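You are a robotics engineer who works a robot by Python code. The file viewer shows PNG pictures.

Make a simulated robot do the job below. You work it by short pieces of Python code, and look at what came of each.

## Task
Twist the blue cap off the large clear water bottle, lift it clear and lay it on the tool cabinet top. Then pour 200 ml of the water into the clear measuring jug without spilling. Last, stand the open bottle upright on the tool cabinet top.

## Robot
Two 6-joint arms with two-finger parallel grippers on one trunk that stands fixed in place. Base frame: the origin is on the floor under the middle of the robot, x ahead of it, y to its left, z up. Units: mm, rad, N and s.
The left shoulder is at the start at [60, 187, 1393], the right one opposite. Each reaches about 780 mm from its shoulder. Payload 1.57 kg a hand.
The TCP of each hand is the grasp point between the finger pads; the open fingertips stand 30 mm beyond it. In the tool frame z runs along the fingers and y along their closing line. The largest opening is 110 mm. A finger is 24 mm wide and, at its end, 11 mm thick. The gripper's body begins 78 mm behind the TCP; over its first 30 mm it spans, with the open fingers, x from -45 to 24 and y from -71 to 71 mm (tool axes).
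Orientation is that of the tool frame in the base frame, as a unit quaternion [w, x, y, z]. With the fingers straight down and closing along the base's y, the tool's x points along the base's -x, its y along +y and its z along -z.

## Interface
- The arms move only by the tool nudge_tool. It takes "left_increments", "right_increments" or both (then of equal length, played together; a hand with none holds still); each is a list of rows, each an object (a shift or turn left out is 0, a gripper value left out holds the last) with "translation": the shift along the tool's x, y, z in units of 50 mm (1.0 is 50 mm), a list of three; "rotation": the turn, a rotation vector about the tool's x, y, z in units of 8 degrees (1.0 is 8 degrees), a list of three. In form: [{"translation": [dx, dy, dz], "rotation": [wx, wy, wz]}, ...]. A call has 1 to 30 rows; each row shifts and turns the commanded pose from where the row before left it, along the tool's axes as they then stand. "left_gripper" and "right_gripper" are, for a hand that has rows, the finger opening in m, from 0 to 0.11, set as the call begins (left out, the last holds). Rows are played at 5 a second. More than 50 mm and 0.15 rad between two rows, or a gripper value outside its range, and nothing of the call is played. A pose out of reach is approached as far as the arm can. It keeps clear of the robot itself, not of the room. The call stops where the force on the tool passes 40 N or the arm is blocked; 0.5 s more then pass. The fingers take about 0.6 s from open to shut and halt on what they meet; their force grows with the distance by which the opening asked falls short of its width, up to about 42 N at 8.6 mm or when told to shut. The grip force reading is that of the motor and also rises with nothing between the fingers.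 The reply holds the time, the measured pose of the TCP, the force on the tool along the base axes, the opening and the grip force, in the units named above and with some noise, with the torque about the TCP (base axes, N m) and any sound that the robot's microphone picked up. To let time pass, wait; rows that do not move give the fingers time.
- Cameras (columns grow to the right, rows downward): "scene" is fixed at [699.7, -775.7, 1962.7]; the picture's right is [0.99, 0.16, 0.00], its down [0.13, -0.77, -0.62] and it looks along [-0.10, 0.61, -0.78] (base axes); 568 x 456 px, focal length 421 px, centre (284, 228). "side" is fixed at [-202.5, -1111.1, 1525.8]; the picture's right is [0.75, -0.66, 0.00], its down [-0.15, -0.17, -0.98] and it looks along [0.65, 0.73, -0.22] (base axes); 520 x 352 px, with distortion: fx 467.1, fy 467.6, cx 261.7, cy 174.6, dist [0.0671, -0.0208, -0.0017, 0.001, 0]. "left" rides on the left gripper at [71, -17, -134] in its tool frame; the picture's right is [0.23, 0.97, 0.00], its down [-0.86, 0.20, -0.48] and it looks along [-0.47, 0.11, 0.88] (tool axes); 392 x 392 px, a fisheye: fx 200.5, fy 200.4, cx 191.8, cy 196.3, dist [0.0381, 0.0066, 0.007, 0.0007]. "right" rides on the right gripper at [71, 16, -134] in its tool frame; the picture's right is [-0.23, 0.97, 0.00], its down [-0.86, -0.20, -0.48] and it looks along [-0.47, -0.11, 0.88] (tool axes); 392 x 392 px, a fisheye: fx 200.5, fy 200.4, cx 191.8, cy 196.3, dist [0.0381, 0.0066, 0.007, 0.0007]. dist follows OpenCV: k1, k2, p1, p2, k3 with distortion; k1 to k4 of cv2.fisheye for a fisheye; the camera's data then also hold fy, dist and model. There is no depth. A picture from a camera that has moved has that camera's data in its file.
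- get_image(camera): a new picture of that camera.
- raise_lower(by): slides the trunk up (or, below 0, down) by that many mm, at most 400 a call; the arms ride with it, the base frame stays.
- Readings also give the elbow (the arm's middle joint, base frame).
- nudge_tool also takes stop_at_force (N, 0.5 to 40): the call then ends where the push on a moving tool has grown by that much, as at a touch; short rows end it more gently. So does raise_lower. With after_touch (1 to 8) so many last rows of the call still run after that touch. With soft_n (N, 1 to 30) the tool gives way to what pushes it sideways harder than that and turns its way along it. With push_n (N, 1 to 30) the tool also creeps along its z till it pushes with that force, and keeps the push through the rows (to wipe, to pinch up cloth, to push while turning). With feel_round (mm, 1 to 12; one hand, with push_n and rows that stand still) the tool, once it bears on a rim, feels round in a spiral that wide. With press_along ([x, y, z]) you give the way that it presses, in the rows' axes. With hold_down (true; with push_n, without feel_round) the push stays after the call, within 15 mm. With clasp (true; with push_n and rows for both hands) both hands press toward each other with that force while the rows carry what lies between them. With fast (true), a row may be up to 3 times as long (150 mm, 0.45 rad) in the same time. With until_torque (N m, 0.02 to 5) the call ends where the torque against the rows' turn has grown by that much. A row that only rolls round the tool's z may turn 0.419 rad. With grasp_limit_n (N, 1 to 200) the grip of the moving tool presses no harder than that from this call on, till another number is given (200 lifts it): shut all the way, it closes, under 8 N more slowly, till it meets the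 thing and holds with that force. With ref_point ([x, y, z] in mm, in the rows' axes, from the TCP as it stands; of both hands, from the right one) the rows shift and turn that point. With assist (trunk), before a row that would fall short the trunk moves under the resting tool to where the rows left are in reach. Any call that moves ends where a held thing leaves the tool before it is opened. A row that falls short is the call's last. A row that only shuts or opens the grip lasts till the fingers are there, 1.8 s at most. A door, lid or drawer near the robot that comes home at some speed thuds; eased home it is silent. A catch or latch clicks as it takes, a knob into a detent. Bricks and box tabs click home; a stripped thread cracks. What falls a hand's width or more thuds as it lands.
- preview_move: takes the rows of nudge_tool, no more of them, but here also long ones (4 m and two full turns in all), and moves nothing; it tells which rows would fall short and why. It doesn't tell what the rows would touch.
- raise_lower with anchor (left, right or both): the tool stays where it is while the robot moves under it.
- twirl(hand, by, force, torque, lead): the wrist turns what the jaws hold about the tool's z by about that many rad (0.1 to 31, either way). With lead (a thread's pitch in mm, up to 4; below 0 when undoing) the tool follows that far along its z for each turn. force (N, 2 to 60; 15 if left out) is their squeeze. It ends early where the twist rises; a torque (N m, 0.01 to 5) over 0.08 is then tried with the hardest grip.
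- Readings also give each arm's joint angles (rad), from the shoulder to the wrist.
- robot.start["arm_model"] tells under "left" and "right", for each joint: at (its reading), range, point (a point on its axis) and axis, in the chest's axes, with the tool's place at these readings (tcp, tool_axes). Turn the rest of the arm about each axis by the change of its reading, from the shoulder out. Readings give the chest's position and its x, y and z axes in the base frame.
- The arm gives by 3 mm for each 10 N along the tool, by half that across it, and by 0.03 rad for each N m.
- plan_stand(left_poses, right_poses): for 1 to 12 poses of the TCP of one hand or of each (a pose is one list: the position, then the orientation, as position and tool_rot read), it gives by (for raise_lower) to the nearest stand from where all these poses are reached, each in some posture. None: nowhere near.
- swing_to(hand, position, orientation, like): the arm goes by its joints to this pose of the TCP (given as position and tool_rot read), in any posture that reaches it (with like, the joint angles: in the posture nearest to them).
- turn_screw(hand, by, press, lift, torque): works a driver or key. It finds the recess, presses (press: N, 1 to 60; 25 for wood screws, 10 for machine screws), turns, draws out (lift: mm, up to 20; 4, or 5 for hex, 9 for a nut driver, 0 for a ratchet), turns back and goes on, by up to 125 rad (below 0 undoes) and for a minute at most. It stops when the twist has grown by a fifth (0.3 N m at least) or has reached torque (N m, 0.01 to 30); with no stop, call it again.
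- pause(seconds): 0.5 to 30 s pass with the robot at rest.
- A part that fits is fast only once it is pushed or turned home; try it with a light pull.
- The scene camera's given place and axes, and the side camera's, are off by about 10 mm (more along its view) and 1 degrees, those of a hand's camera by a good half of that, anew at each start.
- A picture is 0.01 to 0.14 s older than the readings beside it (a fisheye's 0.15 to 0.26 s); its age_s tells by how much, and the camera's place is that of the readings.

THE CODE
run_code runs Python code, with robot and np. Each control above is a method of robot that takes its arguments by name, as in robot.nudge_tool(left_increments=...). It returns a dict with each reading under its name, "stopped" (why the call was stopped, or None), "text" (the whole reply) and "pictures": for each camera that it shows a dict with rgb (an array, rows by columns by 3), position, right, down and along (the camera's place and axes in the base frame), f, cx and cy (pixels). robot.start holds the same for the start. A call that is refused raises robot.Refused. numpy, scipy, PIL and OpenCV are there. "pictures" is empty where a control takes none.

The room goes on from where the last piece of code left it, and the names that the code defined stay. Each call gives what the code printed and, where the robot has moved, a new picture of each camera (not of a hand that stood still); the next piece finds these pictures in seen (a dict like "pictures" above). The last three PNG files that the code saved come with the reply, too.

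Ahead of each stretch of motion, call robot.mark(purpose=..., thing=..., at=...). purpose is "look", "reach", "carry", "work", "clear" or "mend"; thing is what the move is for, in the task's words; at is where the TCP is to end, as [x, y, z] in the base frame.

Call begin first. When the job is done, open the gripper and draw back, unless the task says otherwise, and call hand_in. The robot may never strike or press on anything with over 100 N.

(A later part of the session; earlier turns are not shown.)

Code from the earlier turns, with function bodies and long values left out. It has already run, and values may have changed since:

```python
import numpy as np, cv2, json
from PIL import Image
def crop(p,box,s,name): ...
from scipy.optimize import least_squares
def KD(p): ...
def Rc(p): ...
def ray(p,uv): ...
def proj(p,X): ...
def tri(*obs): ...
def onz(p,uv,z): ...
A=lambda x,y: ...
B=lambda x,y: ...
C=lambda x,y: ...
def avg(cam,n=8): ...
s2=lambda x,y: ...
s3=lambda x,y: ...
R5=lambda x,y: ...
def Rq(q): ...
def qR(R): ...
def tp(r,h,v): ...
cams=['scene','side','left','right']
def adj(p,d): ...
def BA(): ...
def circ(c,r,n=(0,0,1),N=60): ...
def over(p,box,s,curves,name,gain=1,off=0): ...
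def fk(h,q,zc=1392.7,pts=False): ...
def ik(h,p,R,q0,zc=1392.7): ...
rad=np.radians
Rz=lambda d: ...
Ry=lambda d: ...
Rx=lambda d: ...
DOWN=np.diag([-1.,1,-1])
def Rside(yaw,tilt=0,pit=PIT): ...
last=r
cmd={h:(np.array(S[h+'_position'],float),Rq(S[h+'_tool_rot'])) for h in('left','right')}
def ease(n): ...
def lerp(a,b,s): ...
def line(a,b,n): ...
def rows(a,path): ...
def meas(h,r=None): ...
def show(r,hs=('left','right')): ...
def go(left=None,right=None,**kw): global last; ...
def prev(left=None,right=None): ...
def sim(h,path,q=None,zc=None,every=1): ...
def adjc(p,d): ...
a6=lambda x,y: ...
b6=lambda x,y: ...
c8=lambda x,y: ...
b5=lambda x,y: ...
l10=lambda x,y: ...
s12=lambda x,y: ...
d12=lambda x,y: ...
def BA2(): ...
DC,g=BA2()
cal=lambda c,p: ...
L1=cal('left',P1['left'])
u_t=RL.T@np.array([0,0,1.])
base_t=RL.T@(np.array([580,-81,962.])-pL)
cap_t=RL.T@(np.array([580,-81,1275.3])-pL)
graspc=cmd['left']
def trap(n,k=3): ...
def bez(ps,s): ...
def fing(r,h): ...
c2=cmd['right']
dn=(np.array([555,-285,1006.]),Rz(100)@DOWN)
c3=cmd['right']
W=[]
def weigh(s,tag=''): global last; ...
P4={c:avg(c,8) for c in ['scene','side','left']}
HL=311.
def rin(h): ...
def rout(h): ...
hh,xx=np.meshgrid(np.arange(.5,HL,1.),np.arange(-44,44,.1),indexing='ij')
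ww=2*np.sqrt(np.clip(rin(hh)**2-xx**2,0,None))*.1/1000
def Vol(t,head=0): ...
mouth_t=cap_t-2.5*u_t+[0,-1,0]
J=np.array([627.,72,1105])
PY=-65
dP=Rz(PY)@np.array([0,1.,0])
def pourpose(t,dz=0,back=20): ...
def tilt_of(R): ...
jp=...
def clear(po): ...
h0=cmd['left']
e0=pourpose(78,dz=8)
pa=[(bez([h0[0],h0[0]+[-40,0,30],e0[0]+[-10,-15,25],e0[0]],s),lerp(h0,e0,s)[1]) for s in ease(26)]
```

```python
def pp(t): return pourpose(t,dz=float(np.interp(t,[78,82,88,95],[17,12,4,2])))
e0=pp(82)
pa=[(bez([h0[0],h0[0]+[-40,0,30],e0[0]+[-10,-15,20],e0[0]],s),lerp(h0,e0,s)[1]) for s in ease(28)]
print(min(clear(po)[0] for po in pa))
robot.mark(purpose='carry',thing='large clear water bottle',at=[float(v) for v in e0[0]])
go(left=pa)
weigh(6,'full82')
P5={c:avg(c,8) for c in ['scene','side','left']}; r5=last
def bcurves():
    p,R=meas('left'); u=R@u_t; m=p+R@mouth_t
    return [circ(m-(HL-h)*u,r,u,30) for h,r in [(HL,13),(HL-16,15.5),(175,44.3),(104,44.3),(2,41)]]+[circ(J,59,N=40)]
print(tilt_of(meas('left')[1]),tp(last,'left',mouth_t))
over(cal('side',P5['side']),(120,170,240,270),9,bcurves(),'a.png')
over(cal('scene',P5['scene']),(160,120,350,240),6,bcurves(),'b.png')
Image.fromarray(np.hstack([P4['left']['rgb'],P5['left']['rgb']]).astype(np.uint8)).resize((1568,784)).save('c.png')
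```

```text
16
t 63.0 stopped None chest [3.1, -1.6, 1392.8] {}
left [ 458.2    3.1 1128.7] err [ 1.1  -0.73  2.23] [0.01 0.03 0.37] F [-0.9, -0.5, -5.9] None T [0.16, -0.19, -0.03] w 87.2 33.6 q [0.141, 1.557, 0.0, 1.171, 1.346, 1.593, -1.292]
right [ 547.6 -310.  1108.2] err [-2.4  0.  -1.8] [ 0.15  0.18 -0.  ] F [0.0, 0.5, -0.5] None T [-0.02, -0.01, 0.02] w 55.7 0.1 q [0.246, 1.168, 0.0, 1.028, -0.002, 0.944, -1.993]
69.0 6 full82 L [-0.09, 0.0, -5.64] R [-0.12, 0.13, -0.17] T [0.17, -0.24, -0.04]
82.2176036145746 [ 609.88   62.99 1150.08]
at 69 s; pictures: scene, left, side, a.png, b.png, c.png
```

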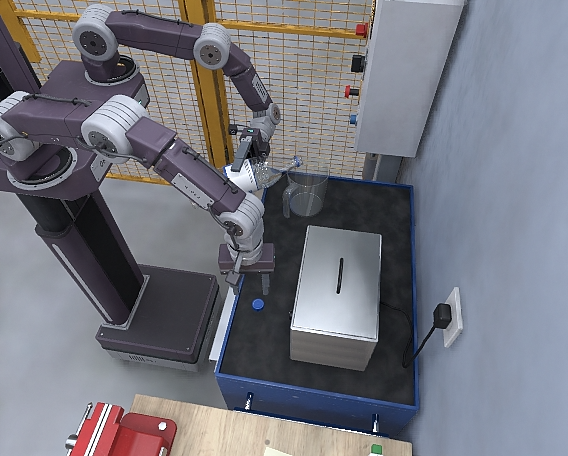

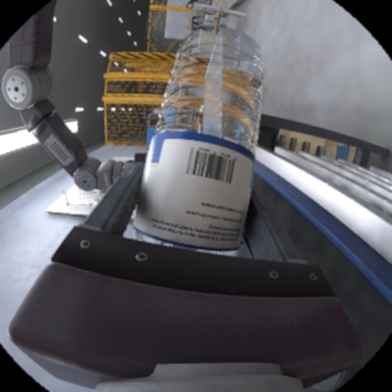

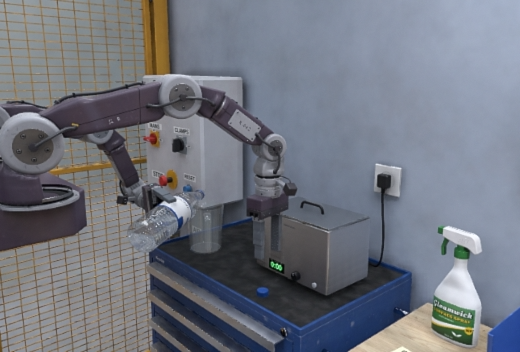

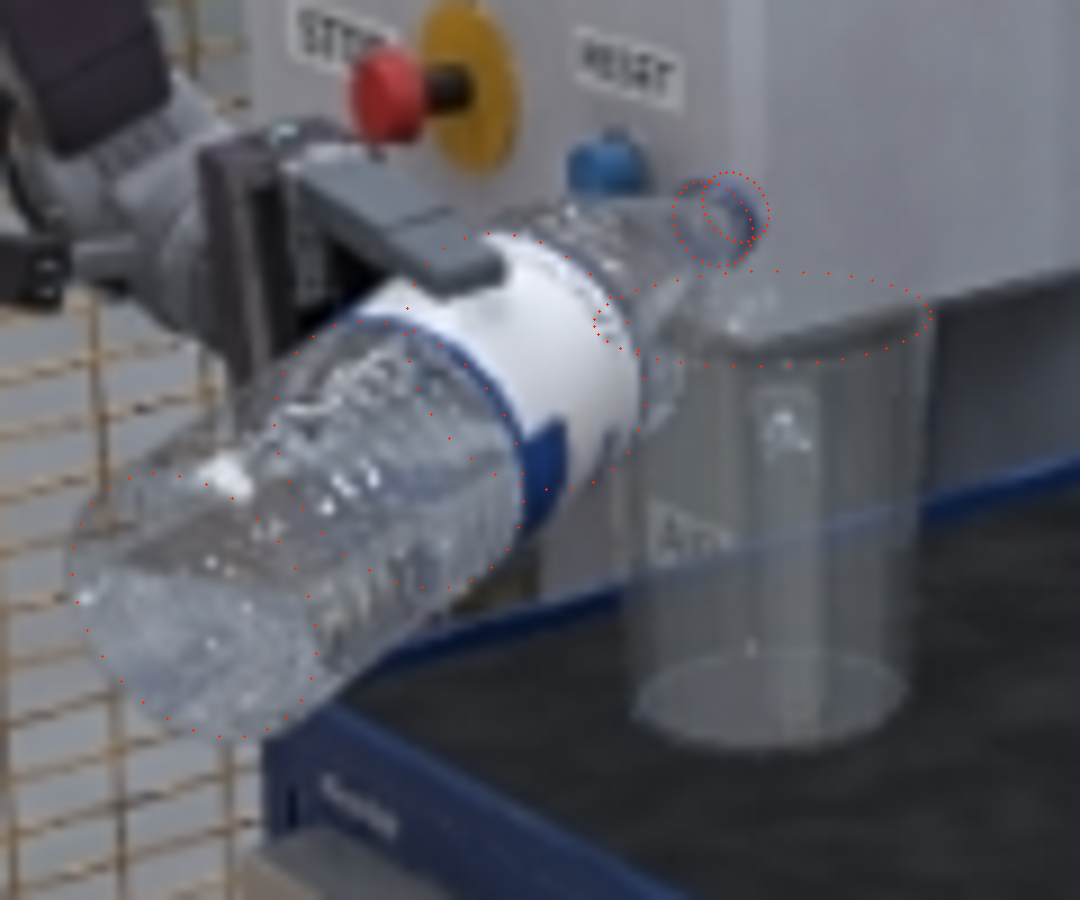

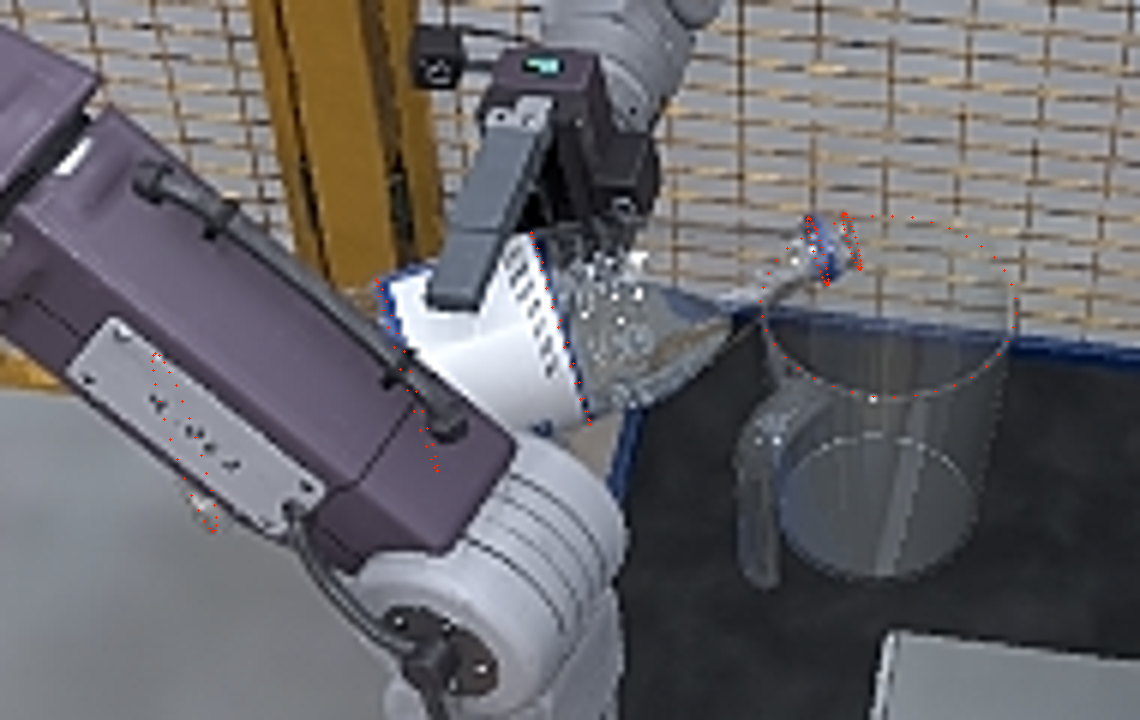

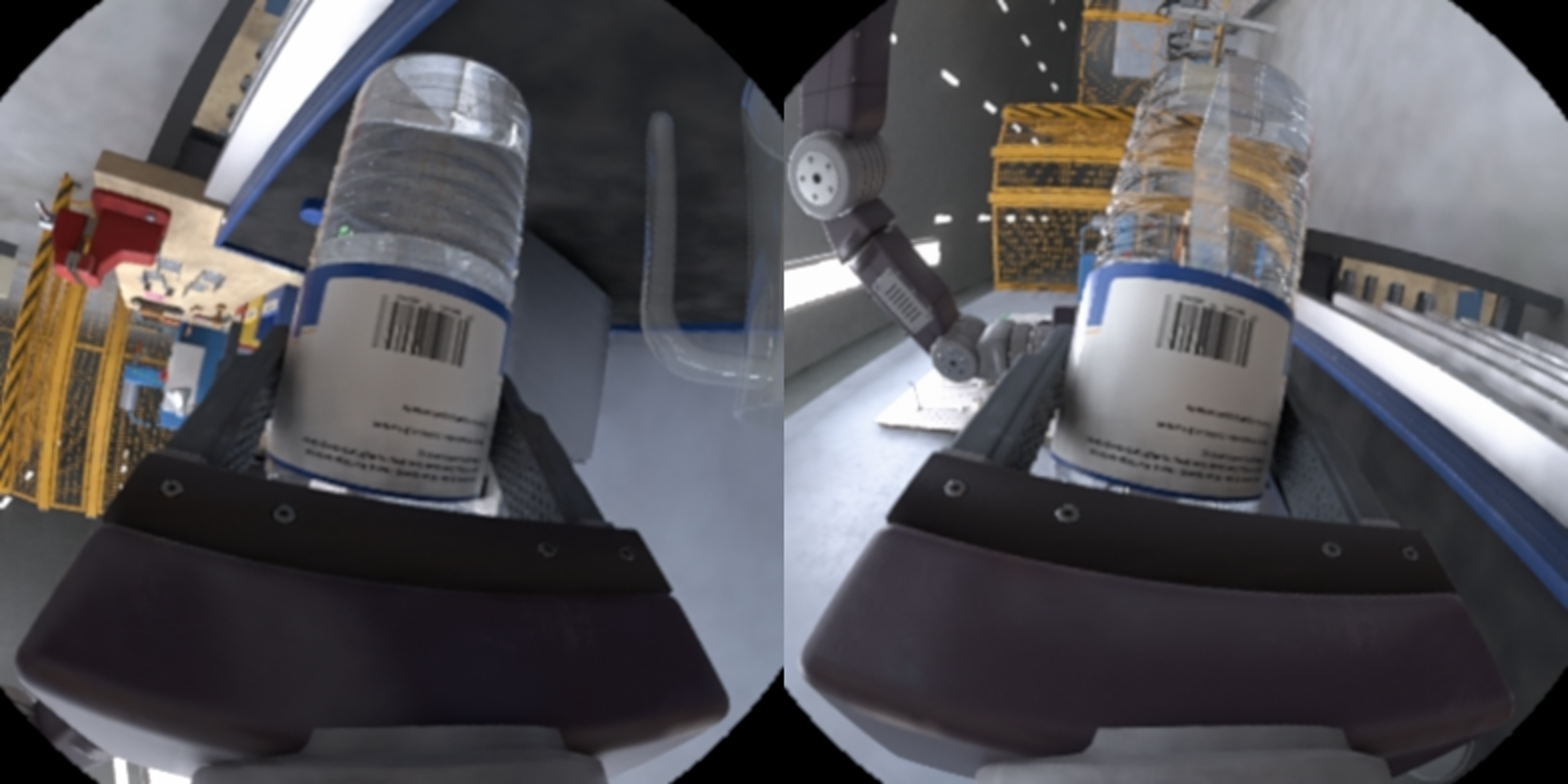

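```python
robot.mark(purpose='work',thing='pour 200 ml of the water into the clear measuring jug',at=[float(v) for v in pp(92)[0]])
weigh(6,'full82')
W0=sum(-w[2][2]*w[1] for w in W)/sum(w[1] for w in W); print('W0',W0)
T=82.
def tilt(t,n):
    global T,last
    path=[pp(T+(t-T)*s) for s in ease(n)]
    last=robot.nudge_tool(left_increments=rows(cmd['left'],path)); cmd['left']=path[-1]; T=t
    print('tilt',t,'meas',round(tilt_of(meas('left')[1]),2),'t',last['time'],last['stopped'])
LOG=[]
def watch(s=1,pics=True):
    global last
    last=robot.pause(seconds=s); ml=(W0+last['left_mean force'][2])/9.81e-3
    e=dict(t=last['time'],s=s,ml=ml,T=T,tm=tilt_of(meas('left')[1]))
    if pics:
        for c in('side','scene'): e[c]=robot.get_image(camera=c)['pictures'][c]['rgb']
    LOG.append(e); print(e['t'],round(ml),round(e['tm'],2),last['left_ft_torque'],[l for l in last['text'].split('\n') if 'sound' in l or 'hear' in l]); return ml
tilt(90.6,14)
for i in range(7):
    watch(1)
    if np.mean([e['ml'] for e in LOG[-2:]])>155:
        tilt(86,3); break
def strip(es,name):
    a=np.hstack([e['side'][180:260,180:230] for e in es]); b=np.hstack([e['scene'][148:228,282:332] for e in es])
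    im=Image.fromarray(np.clip(np.vstack([a,b])*1.4,0,255).astype(np.uint8)); im.resize((im.width*6,im.height*6),Image.BICUBIC).save(name)
strip(LOG[::2],'a.png')
```

```text
75.0 6 full82 L [-0.02, 0.01, -5.67] R [-0.08, -0.1, -0.04] T [0.15, -0.21, -0.04]
W0 5.6281481481481475
tilt 90.6 meas 90.67 t 78.0 None
79.2 14 90.67 [0.08, -0.1, 0.03] []
80.8 -12 90.67 [0.08, -0.13, 0.0] []
82.4 15 90.67 [0.13, -0.1, 0.01] []
84.0 1 90.67 [0.09, -0.08, 0.0] []
85.6 17 90.67 [0.06, -0.07, 0.01] []
87.2 10 90.67 [0.09, -0.1, 0.02] []
88.8 -12 90.67 [0.11, -0.11, 0.0] []
at 89 s; pictures: scene, left, side, a.png
```

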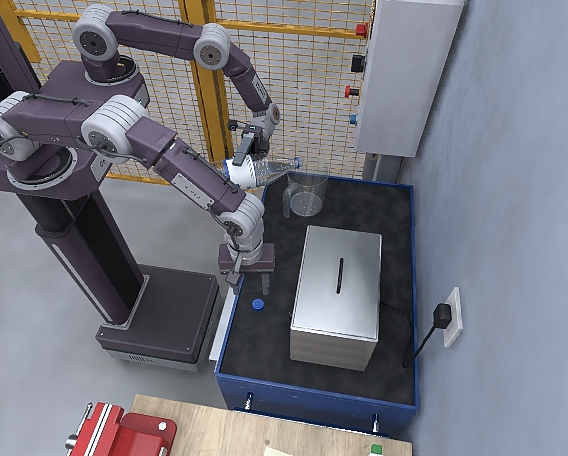

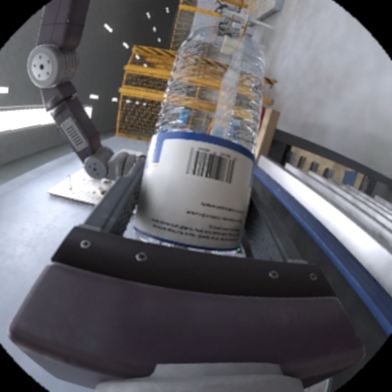

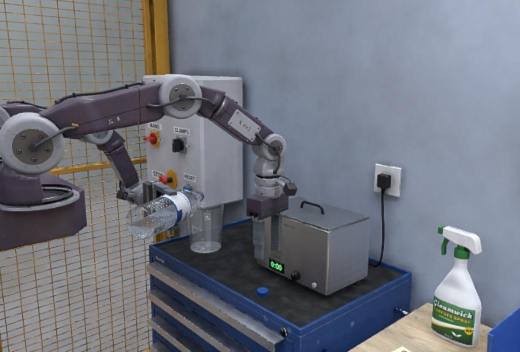

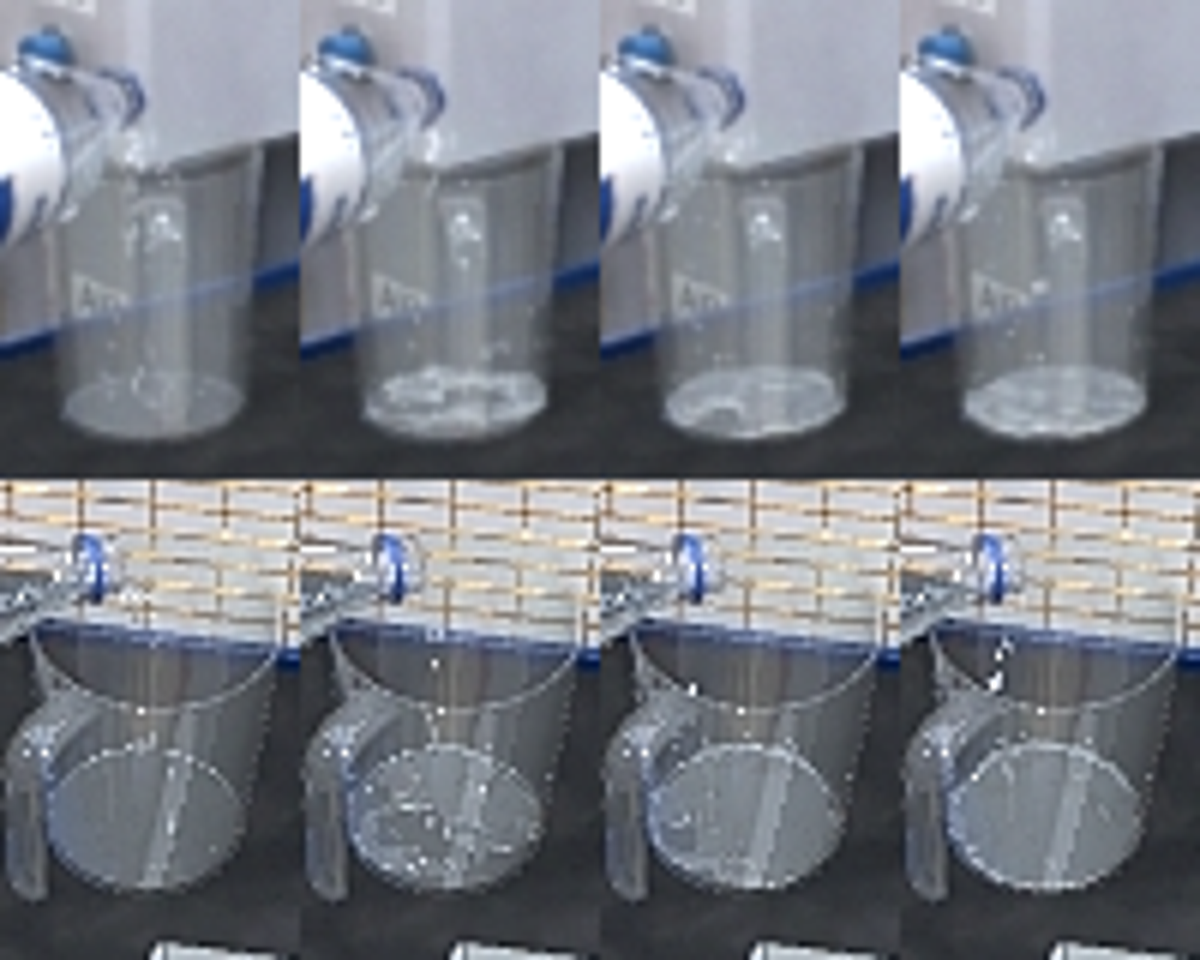

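```python
pp_old=pp
def pp(t): return pourpose(t,dz=float(np.interp(t,[78,82,88,95],[22,16,6,2])),back=10)
path=line(cmd['left'],pp(92.9),5)
last=robot.nudge_tool(left_increments=rows(cmd['left'],path)); cmd['left']=path[-1]; T=92.9
TL=[(75.2,82.2),(77.2,89),(78.0,90.67),(last['time']-1.1,90.67),(last['time'],tilt_of(meas('left')[1]))]; print(TL)
n0=len(LOG); t0=last['time']; bumped=False
for i in range(22):
    watch(1,pics=(i%3==0))
    es=LOG[n0:][-6:]
    if len(es)>=4:
        est=np.polyval(np.polyfit([e['t']-.5 for e in es],[e['ml'] for e in es],1),last['time'])
    else: est=np.mean([e['ml'] for e in es[-2:]])
    if est>150: break
    if est>70 and not bumped:
        TL.append((last['time']+.3,LOG[-1]['tm'])); tilt(93.9,3); TL.append((last['time'],tilt_of(meas('left')[1]))); bumped=True
TL.append((last['time']+.3,LOG[-1]['tm'])); tilt(89,3); TL.append((last['time'],tilt_of(meas('left')[1])))
watch(2)
w1=weigh(15,'stage1'); print('poured',(W0-w1)/9.81e-3)
P6={c:avg(c,8) for c in ['scene','side','left']}; r6=last
es=[e for e in LOG[n0:] if 'side' in e]
strip(es[:5],'a.png')
strip([{c:p[c]['rgb'] for c in('side','scene')} for p in (P5,P6)],'b.png')
```

```text
[(75.2, 82.2), (77.2, 89), (78.0, 90.67), (94.10000000000001, 90.67), (95.2, np.float64(92.76483481202332))]
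96.3 59 92.76 [0.07, -0.03, 0.0] []
97.9 99 92.76 [0.09, -0.04, 0.0] []
tilt 93.9 meas 93.82 t 98.8 None
99.9 94 93.82 [0.08, -0.05, -0.02] []
101.0 113 93.82 [0.06, -0.03, 0.0] []
102.7 139 93.82 [0.06, -0.04, -0.04] []
103.8 162 93.82 [0.08, 0.0, 0.03] []
tilt 89 meas 89.07 t 104.8 None
107.0 166 89.07 [0.12, -0.07, -0.01] []
122.2 15 stage1 L [0.01, 0.08, -3.94] R [0.03, 0.03, -0.09] T [0.1, -0.08, -0.03]
poured 172.08441877147274
at 122 s; pictures: scene, left, side, a.png, b.png
```

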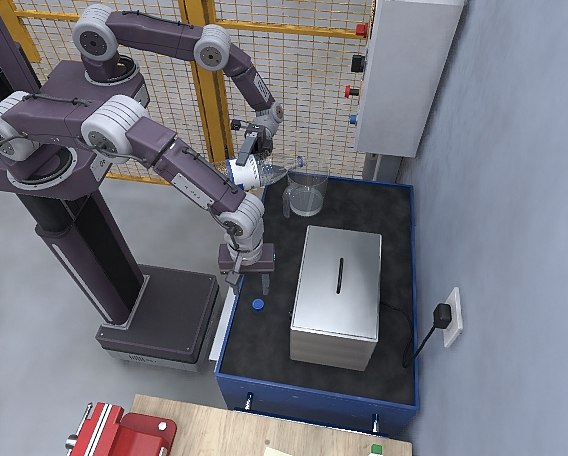

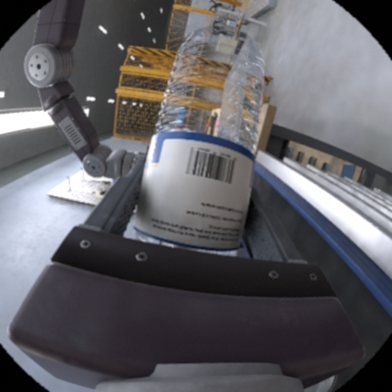

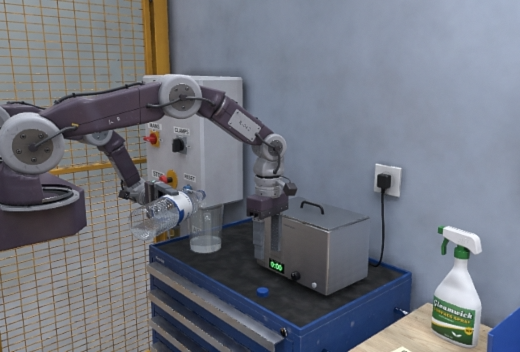

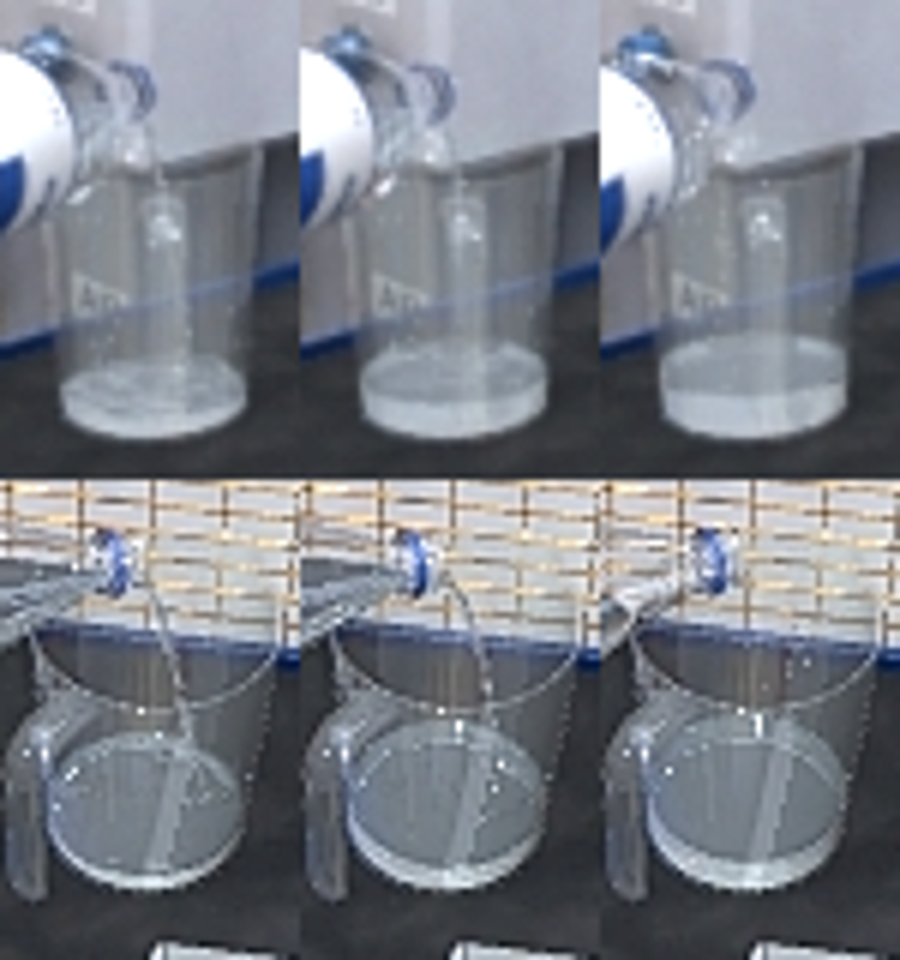

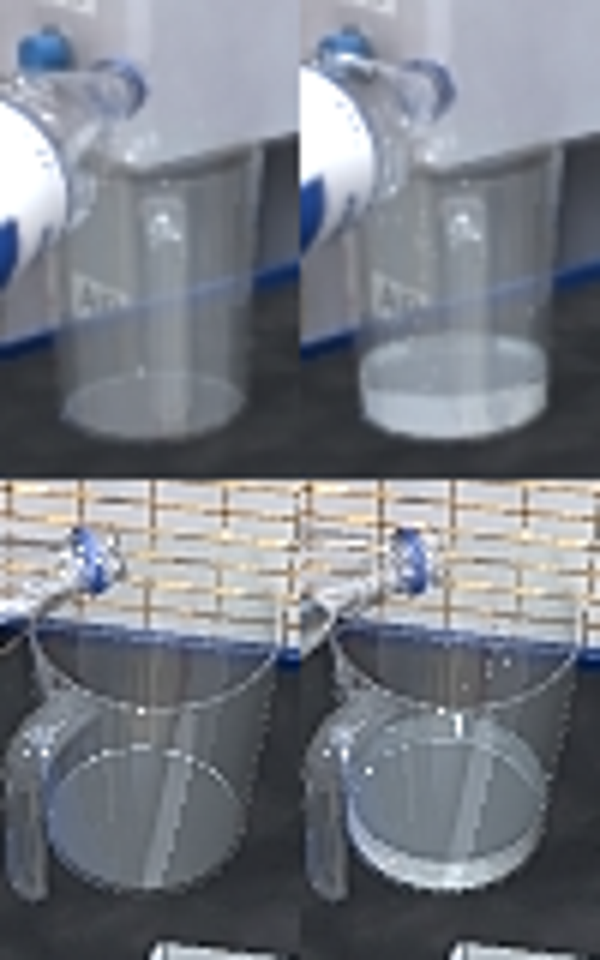

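```python
rj=lambda z:48.24+(z-964.25)*(59.0-48.24)/(1105-964.25)
def onjug(p,uv,far=False,dr=0):
    o,d=ray(p,uv); ts=np.arange(50,2000,.05); X=o+np.outer(ts,d)
    i=np.where(np.hypot(X[:,0]-g[0],X[:,1]-g[1])<rj(X[:,2])+dr)[0]; return X[i[-1 if far else 0]]
for ml,uv in [(125,(723,173)),(250,(715,227)),(375,(748,299)),(500,(735,357)),(625,(768,435)),(750,(752,502)),(875,(783,587)),(1000,(763,658))]:
    z=onjug(L1,b6(*uv),dr=1)[2]; zs=np.linspace(964.25,z,50); print(ml,round(z,1),round(np.trapz(np.pi*rj(zs)**2,zs)/1000) if hasattr(np,'trapz') else round(np.trapezoid(np.pi*rj(zs)**2,zs)/1000))
def prof(Pk):
    print('side',Pk['side']['rgb'][232:256,202:207].mean((1,2)).round())
    print('scene',Pk['scene']['rgb'][184:219,303:307].mean((1,2)).round())
prof(P5);prof(P6)
over(P6['side'],(185,228,227,258),24,[],'a.png',2,40)
over(P6['scene'],(285,182,327,220),24,[],'b.png',2,40)
```

```text
125 980.3 120
250 996.5 248
375 1012.1 377
500 1026.8 504
625 1041.0 632
750 1055.2 766
875 1068.6 896
1000 1081.5 1026
side [ 93.  93.  92.  92.  93.  93.  93.  93.  93.  98. 103.  96.  96.  96.  97.  96.  96.  95.  93.  94.  85.  56.  41.  38.]
scene [ 66.  77. 125.  81.  86.  85.  83.  79. 116.  83.  86.  86.  85.  84.  83.  83.  82.  82.  82.  80.  80.  80.  80.  79.  78.  79.  80.  80.  82.  82.  85.
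  88.  51.  47.  43.]
side [ 93.  93.  92. 102. 111. 114. 116. 112. 112. 113. 112. 111. 110. 113. 131. 138. 137. 137. 139. 141. 130.  61.  38.  38.]
scene [ 65.  76. 122.  99. 105. 107. 102. 122.  92.  96.  96.  96.  95.  95.  94.  94.  93.  93.  92.  91.  91.  91.  91.  91.  89.  90.  82.  98. 142. 132. 141.
 158.  63.  42.  43.]
at 122 s; pictures: a.png, b.png
```

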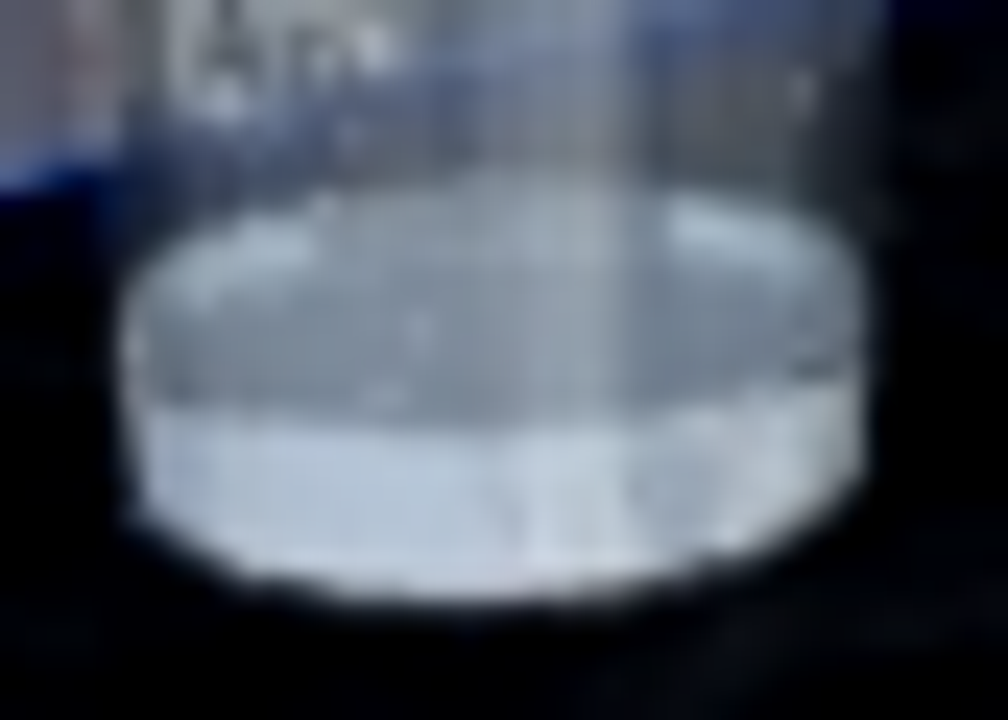

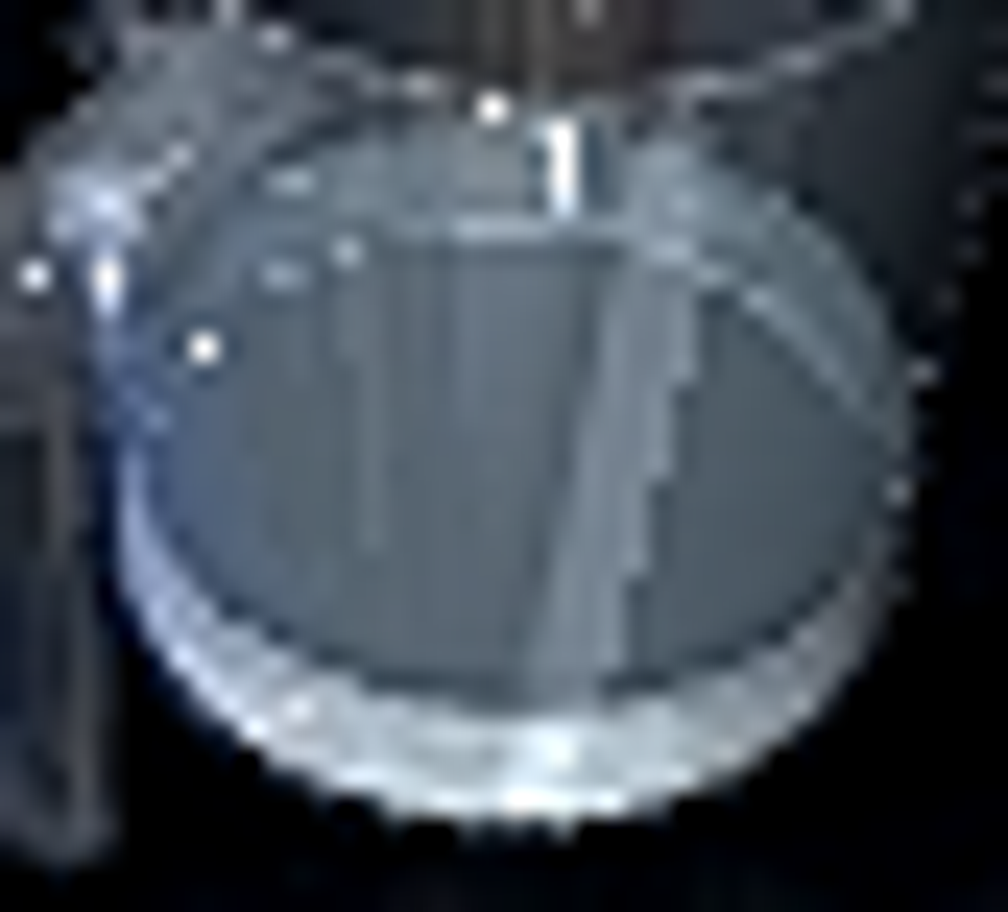

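```python
QS=cal('side',P6['side']); QC=cal('scene',P6['scene'])
mlh=lambda h:np.interp(h,[0,16.5,32.5,48],[0,125,250,375])
for nm,p,x,a,b,far in [('side near',QS,204.5,246.1,253.15,False),('side far',QS,204.5,235.6,242.2,True),('scene near',QC,305,211.8,216.1,False),('scene far',QC,305,187.2,192.5,True)]:
    za,zb=onjug(p,(x,a),far)[2],onjug(p,(x,b),far)[2]; print(nm,round(za,1),round(zb,1),round(za-zb,1),round(mlh(za-zb)))
ref=P5['side']['rgb']
for e in [x for x in LOG if 'side' in x]:
    im=e['side'].astype(float); k=ref[215:230,195:215].mean()/im[215:230,195:215].mean()
    print(e['t'],(k*im-ref)[233:255,201:209].mean((1,2)).round().astype(int))
ts_=np.arange(84,99,1.); hs_=np.arange(0,22,3.)
VT=np.array([[Vol(t,h)[0] for h in hs_] for t in ts_])
def head(t,v):
    row=np.array([np.interp(t,ts_,VT[:,j]) for j in range(len(hs_))]); return np.interp(v,row,hs_)
def flow(TLk,off,k,t0,t1,p0=0,dt=.05):
    tt=np.arange(t0,t1,dt); an=np.interp(tt,[a for a,b in TLk],[b for a,b in TLk])+off; p=p0; out=[]
    for a in an: p+=k*head(a,535-p)**2*dt; out.append(p)
    return tt,np.array(out)
print(np.array(TL))
dat=[(e['t']-e['s']/2,e['ml'],16/np.sqrt(e['s'])) for e in LOG]+[(110,170,4),(88.9,20,8)]
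def rs(x):
    tt,p=flow(TL,x[0],x[1],76,111); return [(np.interp(t,tt,p)-m)/s for t,m,s in dat]
s=least_squares(rs,[-.3,.25],diff_step=1e-3); print(s.x,s.cost,np.sqrt(np.diag(np.linalg.inv(s.jac.T@s.jac)))); FP=s.x
tt,p=flow(TL,*FP,76,111); print([(t,round(np.interp(t,tt,p))) for t in(79.3,82.5,85.7,88.9,94,96.4,101.1,103,104,105,107)])
```

```text
side near 987.1 962.9 24.2 185
side far 985.2 962.6 22.6 173
scene near 986.3 964.4 21.9 167
scene far 985.0 962.6 22.3 170
79.2 [-1 -1 -1  0  1  1  1  0  0  1  6  5  4  4  5  1  1  2  1  2  0 -1]
80.8 [ 0 -1  1  0  0  0  0  0  2 12 24 26 13  3  1  6  2  1  1  2  0  0]
82.4 [ 0  0  0  0  0  0  0  3 16 25 33 22 16 15  9 21 31 17  2  4  0  0]
84.0 [ 0  0  0  0  0  0  2  0  1 16 27 18 26 26 27 26 26 26 39 28  2 -1]
85.6 [ 0  0  1  0  0  0  2  2 12 15 21 22 18 20 26 17 14 13 20 27  3 -1]
87.2 [ 0  0  0  0  0  0  3  1  8 16 18 15 16 17 18 18 22 27 40 49  5 -2]
88.8 [-1 -1 -1 -1 -1  0  5  3 14 15 14 16 22 20 17 19 22 31 41 12  0 -1]
96.3 [ 0  0  0 -1  0  0  6 12 19 11 16 17 19 24 28 25 33 43 47 43  4 -3]
101.0 [ 1  0  0  6 13 18 21 20 17 10 19 15 12 13 29 41 42 42 42 40  3 -3]
107.0 [ 0  0  8 17 20 22 18 18 15 10 14 15 17 34 40 40 41 45 47 41  3 -3]
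[[ 75.2   82.2 ]
 [ 77.2   89.  ]
 [ 78.    90.67]
 [ 94.1   90.67]
 [ 95.2   92.76]
 [ 98.2   92.76]
 [ 98.8   93.82]
 [104.1   93.82]
 [104.8   89.07]]
[-0.78  0.42] 5.864525796762464 [0.22 0.11]
[(79.3, 3), (82.5, 9), (85.7, 14), (88.9, 17), (94, 22), (96.4, 57), (101.1, 137), (103, 159), (104, 167), (105, 169), (107, 169)]
at 122 s; pictures: none, as the robot has not moved
```

```python
best=None
for n in range(6,20):
    TLk=[(0,89)]+[(.2*(i+1),89+5.3*s) for i,s in enumerate(ease(6))]+[(1.2+.2*n,94.3)]+[(1.2+.2*n+.2*(i+1),94.3-5.3*s) for i,s in enumerate(ease(4))]
    v=flow(TLk,*FP,0,7,p0=170)[1][-1]-170
    if best is None or abs(v-28)<abs(best[1]-28): best=(n,v)
print(best)
robot.mark(purpose='work',thing='pour 200 ml of the water into the clear measuring jug',at=[float(v) for v in pp(89)[0]])
path=[pp(89+5.4*s) for s in ease(6)]+[pp(94.4)]*best[0]+[pp(94.4-5.4*s) for s in ease(4)]
go(left=path); T=89
w2=weigh(15,'stage2'); print('poured',(W0-w2)/9.81e-3)
P7={c:avg(c,8) for c in ['scene','side']}
prof(P7)
over(P7['side'],(185,228,227,258),24,[],'a.png',2,40)
over(P7['scene'],(285,182,327,220),24,[],'b.png',2,40)
```

```text
(12, np.float64(28.037462343492763))
t 127.0 stopped None chest [2.9, -1.7, 1392.8] {}
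left [ 466.1    8.5 1142.6] err [1.33 1.09 2.7 ] [ 0.28  0.23 -0.02] F [0.1, -0.3, -4.1] None T [0.1, -0.16, 0.0] w 86.9 33.7 q [0.148, 1.587, 0.0, 1.082, 1.354, 1.667, -1.124]
right [ 547.5 -310.  1108.2] err [-2.5  0.  -1.8] [ 0.16  0.01 -0.  ] F [0.2, 0.7, -0.1] None T [0.04, 0.03, -0.03] w 55.7 0.1 q [0.246, 1.168, 0.0, 1.028, -0.002, 0.946, -1.993]
142.2 15 stage2 L [-0.05, 0.05, -3.66] R [-0.03, 0.05, 0.0] T [0.09, -0.11, -0.01]
poured 200.6267225431343
side [ 94.  98. 108. 112. 113. 116. 113. 112. 112. 112. 112. 111. 113. 125. 137. 137. 137. 137. 139. 143. 137.  63.  39.  38.]
scene [ 65.  75. 140. 100. 107. 107. 114.  93.  96.  97.  96.  96.  95.  95.  94.  94.  93.  92.  92.  91.  92.  91.  91.  91.  89.  84.  94. 127. 114. 117. 137.
 158.  63.  41.  43.]
at 142 s; pictures: scene, side, a.png, b.png
```

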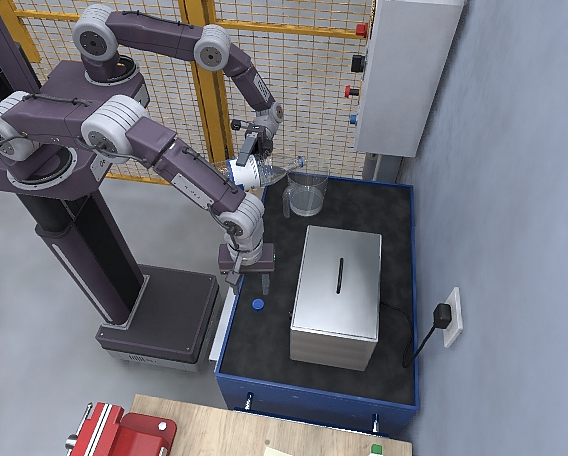

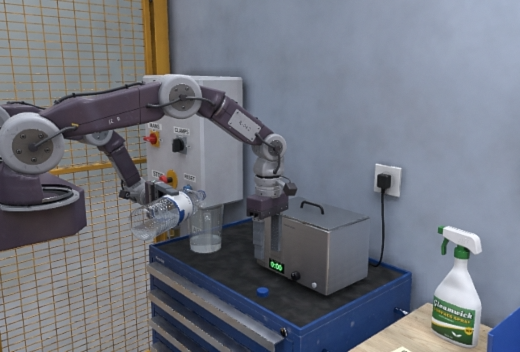

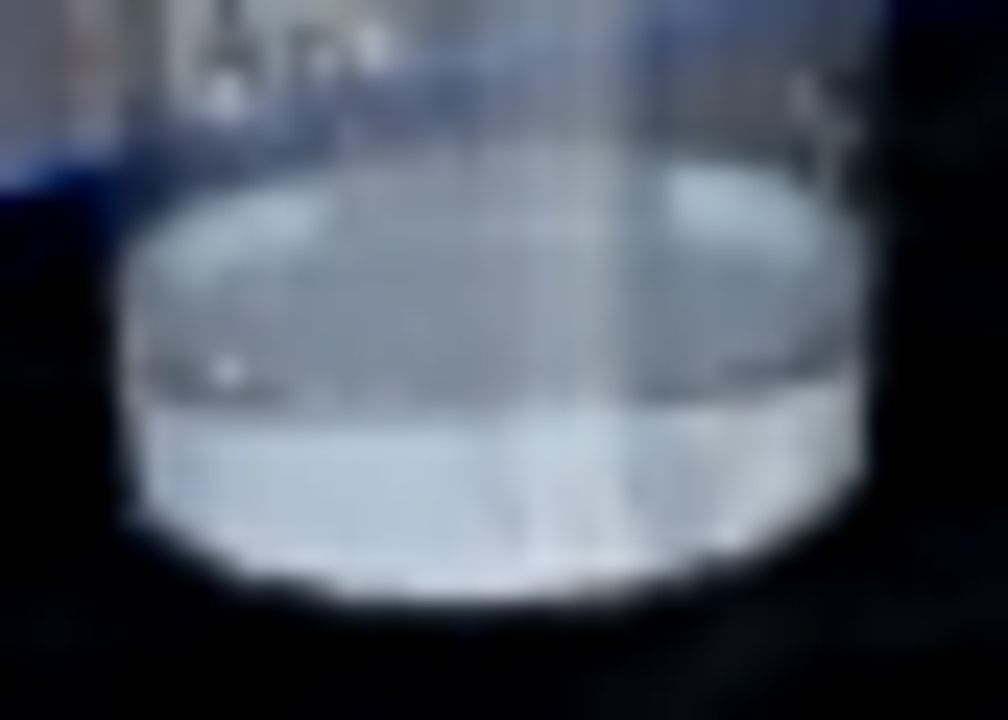

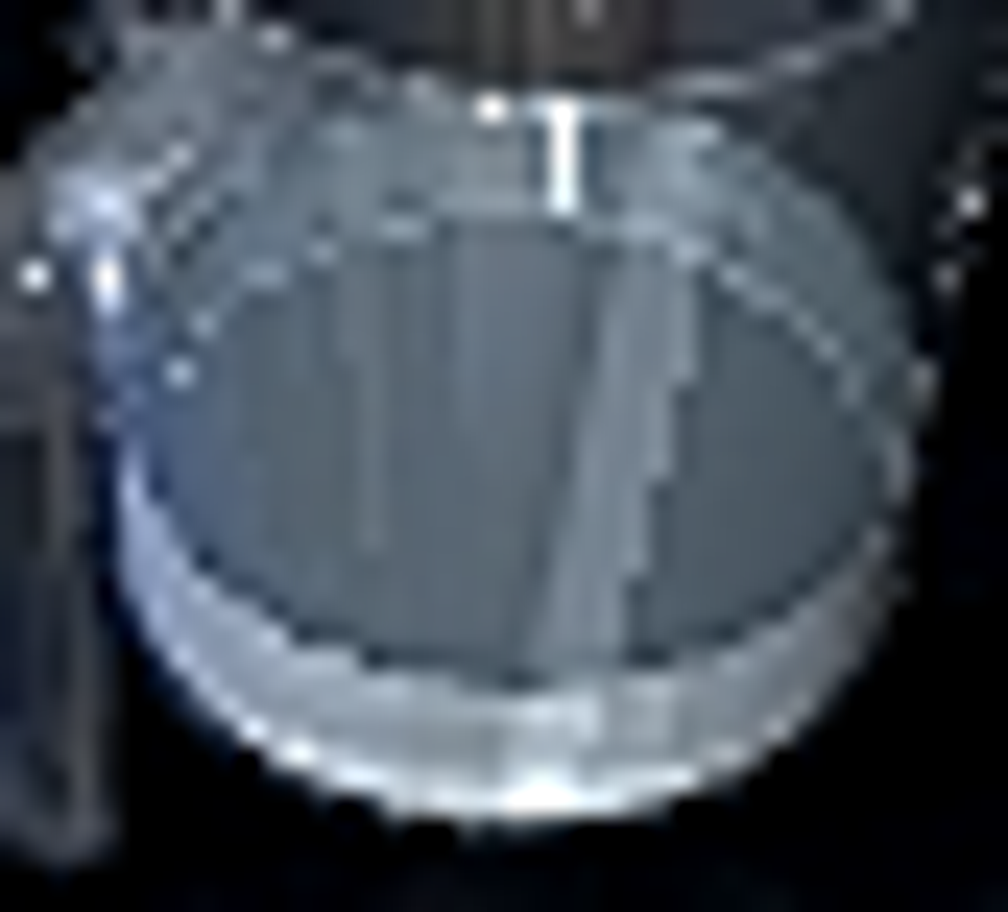

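```python
s0=cmd['left']; put=(graspc[0]+[-6,-9,10],graspc[1])
pa=[(bez([s0[0],s0[0]+[-8,-10,-15],put[0]+[-60,-10,35],put[0]+[-10,-3,18],put[0]],s),lerp(s0,put,1-(1-s)**1.25)[1]) for s in ease(26)]
for po in pa[::3]: print(round(tilt_of(po[1]),1),po[0],clear(po))
ok=min(min(clear(po)[:2]) for po in pa); print(ok); prev(left=pa)
if ok>=12:
    robot.mark(purpose='carry',thing='open bottle',at=[float(v) for v in put[0]-[0,0,10]])
    go(left=pa)
    if not last['stopped']:
        go(left=[(put[0]-[0,0,1.2*i],put[1]) for i in range(1,14)],stop_at_force=3)
    print(tilt_of(meas('left')[1]),tp(last,'left',base_t))
```

```text
88.5 [ 464.64    7.23 1139.65] (13, 51, 1091, array([ 337.,  -65., 1135.]), array([ 618.,   68., 1144.]))
81.9 [ 464.11    3.1  1136.99] (22, 47, 1072, array([ 338.,  -69., 1116.]), array([ 615.,   64., 1160.]))
69.6 [ 469.02  -11.24 1135.26] (38, 32, 1042, array([ 351.,  -82., 1084.]), array([ 612.,   47., 1192.]))
53.9 [ 484.47  -35.83 1136.35] (42, 25, 1014, array([ 384.,  -99., 1049.]), array([ 608.,   15., 1233.]))
37.4 [ 508.74  -61.32 1137.34] (48, 29, 994, array([ 435., -112., 1020.]), array([ 603.,  -24., 1267.]))
22.2 [ 534.49  -77.76 1134.55] (46, 22, 982, array([ 491., -113.,  998.]), array([ 595.,  -57., 1286.]))
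10.3 [ 554.12  -83.28 1127.83] (40, 30, 975, array([ 537., -105.,  983.]), array([ 586.,  -78., 1289.]))
2.8 [ 564.51  -83.15 1120.52] (36, 31, 972, array([564., -96., 974.]), array([ 577.,  -88., 1285.]))
0.2 [ 567.82  -82.44 1116.31] (35, 30, 969, array([574., -92., 970.]), array([ 574.,  -91., 1281.]))
13
every row is in reach
t 148.2 stopped None chest [3.8, -0.7, 1393.0] {}
left [ 568.6  -80.6 1117.8] err [0.61 1.79 1.8 ] [-0.26  0.4   0.16] F [0.5, 0.4, -4.1] None T [0.07, 0.05, 0.02] w 86.9 33.6 q [-0.222, 1.213, 0.0, 1.548, 2.129, 0.812, -2.765]
right [ 547.6 -310.5 1108. ] err [-2.4 -0.5 -2. ] [ 0.15  0.18 -0.  ] F [-0.3, -0.1, 0.3] None T [-0.02, 0.02, 0.0] w 55.7 0.0 q [0.246, 1.168, 0.0, 1.028, -0.002, 0.946, -1.993]
t 150.8 stopped stopped in row 10 (left hand): the force on the tool changed by as much as was asked; the commanded pose now lies on the row's line, as far along as the tool got chest [3.9, -0.8, 1393.0] {}
left [ 568.8  -80.7 1109.4] err [0. 0. 0.] [0. 0. 0.] F [-0.1, -0.2, -3.4] None T [0.05, 0.02, 0.0] w 86.9 32.9 q [-0.222, 1.241, 0.0, 1.529, 2.135, 0.813, -2.773]
right [ 548.4 -310.3 1109.6] err [-1.6 -0.3 -0.4] [ 0.15  0.18 -0.  ] F [0.1, -0.4, -0.7] None T [0.03, -0.01, 0.0] w 55.7 0.2 q [0.246, 1.169, 0.0, 1.026, -0.002, 0.946, -1.993]
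0.3743888415511535 [575.15 -89.73 962.92]
at 151 s; pictures: scene, left, side
```

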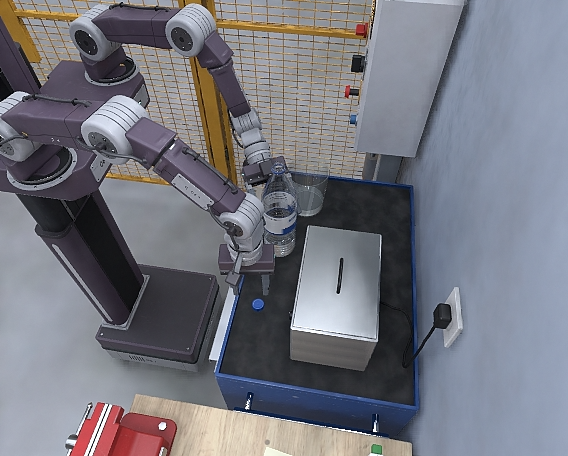

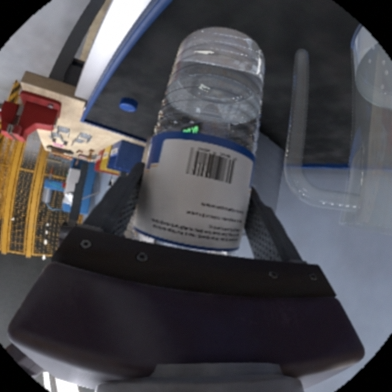

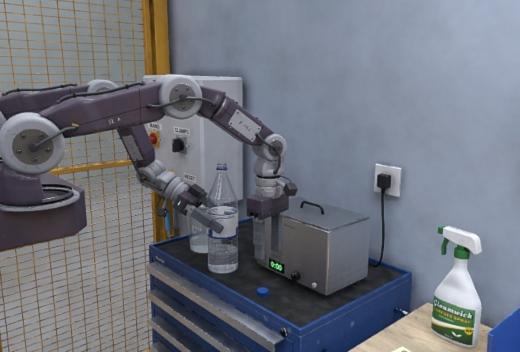

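```python
c=cmd['left']
go(left=[(c[0]-[0,0,0.9],c[1])])
back=(c[0]-135*c[1][:,2]+[0,0,0],c[1])
robot.mark(purpose='clear',thing='open bottle',at=[float(v) for v in back[0]])
go(left=[cmd['left']],left_gripper=0.11)
if last['left_grip_width']>105:
    go(left=line(cmd['left'],back,9))
P8={c_:avg(c_,8) for c_ in cams}
L8=cal('left',P8['left'])
z200=964.0+16.5+16*75/125
over(L8,(215,0,392,130),7,[circ((g[0],g[1],z200),rj(z200),N=30),circ((g[0],g[1],964.25),48.24,N=30)],'a.png',1.8,40)
over(P8['scene'],(225,140,365,320),6,[],'b.png',1.6,10)
crop(P8['left'],(0,0,392,392),3,'c.png')
```

```text
t 151.1 stopped None chest [3.8, -0.6, 1393.1] {}
left [ 568.7  -80.9 1109.4] err [-0.1 -0.2  0.9] [-0.16 -0.09 -0.07] F [1.3, -0.6, -1.0] None T [0.08, -0.09, 0.01] w 86.9 33.2 q [-0.222, 1.243, 0.0, 1.527, 2.136, 0.815, -2.775]
right [ 548.3 -310.2 1109.9] err [-1.7 -0.2 -0.1] [ 0.16  0.01 -0.  ] F [0.6, 0.2, -0.2] None T [-0.01, 0.0, 0.0] w 55.7 0.1 q [0.246, 1.168, 0.0, 1.028, -0.002, 0.946, -1.993]
t 152.1 stopped None chest [3.3, -0.6, 1393.0] {}
left [ 566.7  -81.5 1107.7] err [-2.1 -0.8 -0.8] [ 0.09 -0.16 -0.01] F [0.1, -1.3, -0.1] [0.45, 0.26, 0.66] T [0.0, -0.01, -0.01] w 110.1 0.0 q [-0.223, 1.244, 0.0, 1.531, 2.142, 0.815, -2.782]
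right [ 548.1 -310.2 1109.9] err [-1.9 -0.2 -0.1] [ 0.16  0.01 -0.  ] F [-0.6, 0.6, 0.2] [-0.42, -0.18, -0.05] T [0.02, 0.0, 0.07] w 55.7 0.1 q [0.246, 1.169, 0.0, 1.025, -0.002, 0.946, -1.993]
t 154.9 stopped None chest [3.9, -1.0, 1393.0] {}
left [ 506.3   18.5 1175.5] err [-0.31  0.35 -1.62] [ 0.09 -0.18 -0.36] F [-0.2, 0.2, -0.1] None T [0.03, 0.03, 0.02] w 110.1 0.0 q [0.028, 0.927, 0.0, 2.007, 1.981, 0.955, -2.92]
right [ 546.5 -310.2 1109.6] err [-3.5 -0.2 -0.4] [ 0.16  0.01 -0.  ] F [0.4, -0.1, -0.6] None T [-0.01, -0.05, -0.01] w 55.7 0.0 q [0.246, 1.169, 0.0, 1.025, -0.002, 0.948, -1.991]
at 155 s; pictures: scene, left, side, a.png, b.png, c.png
```

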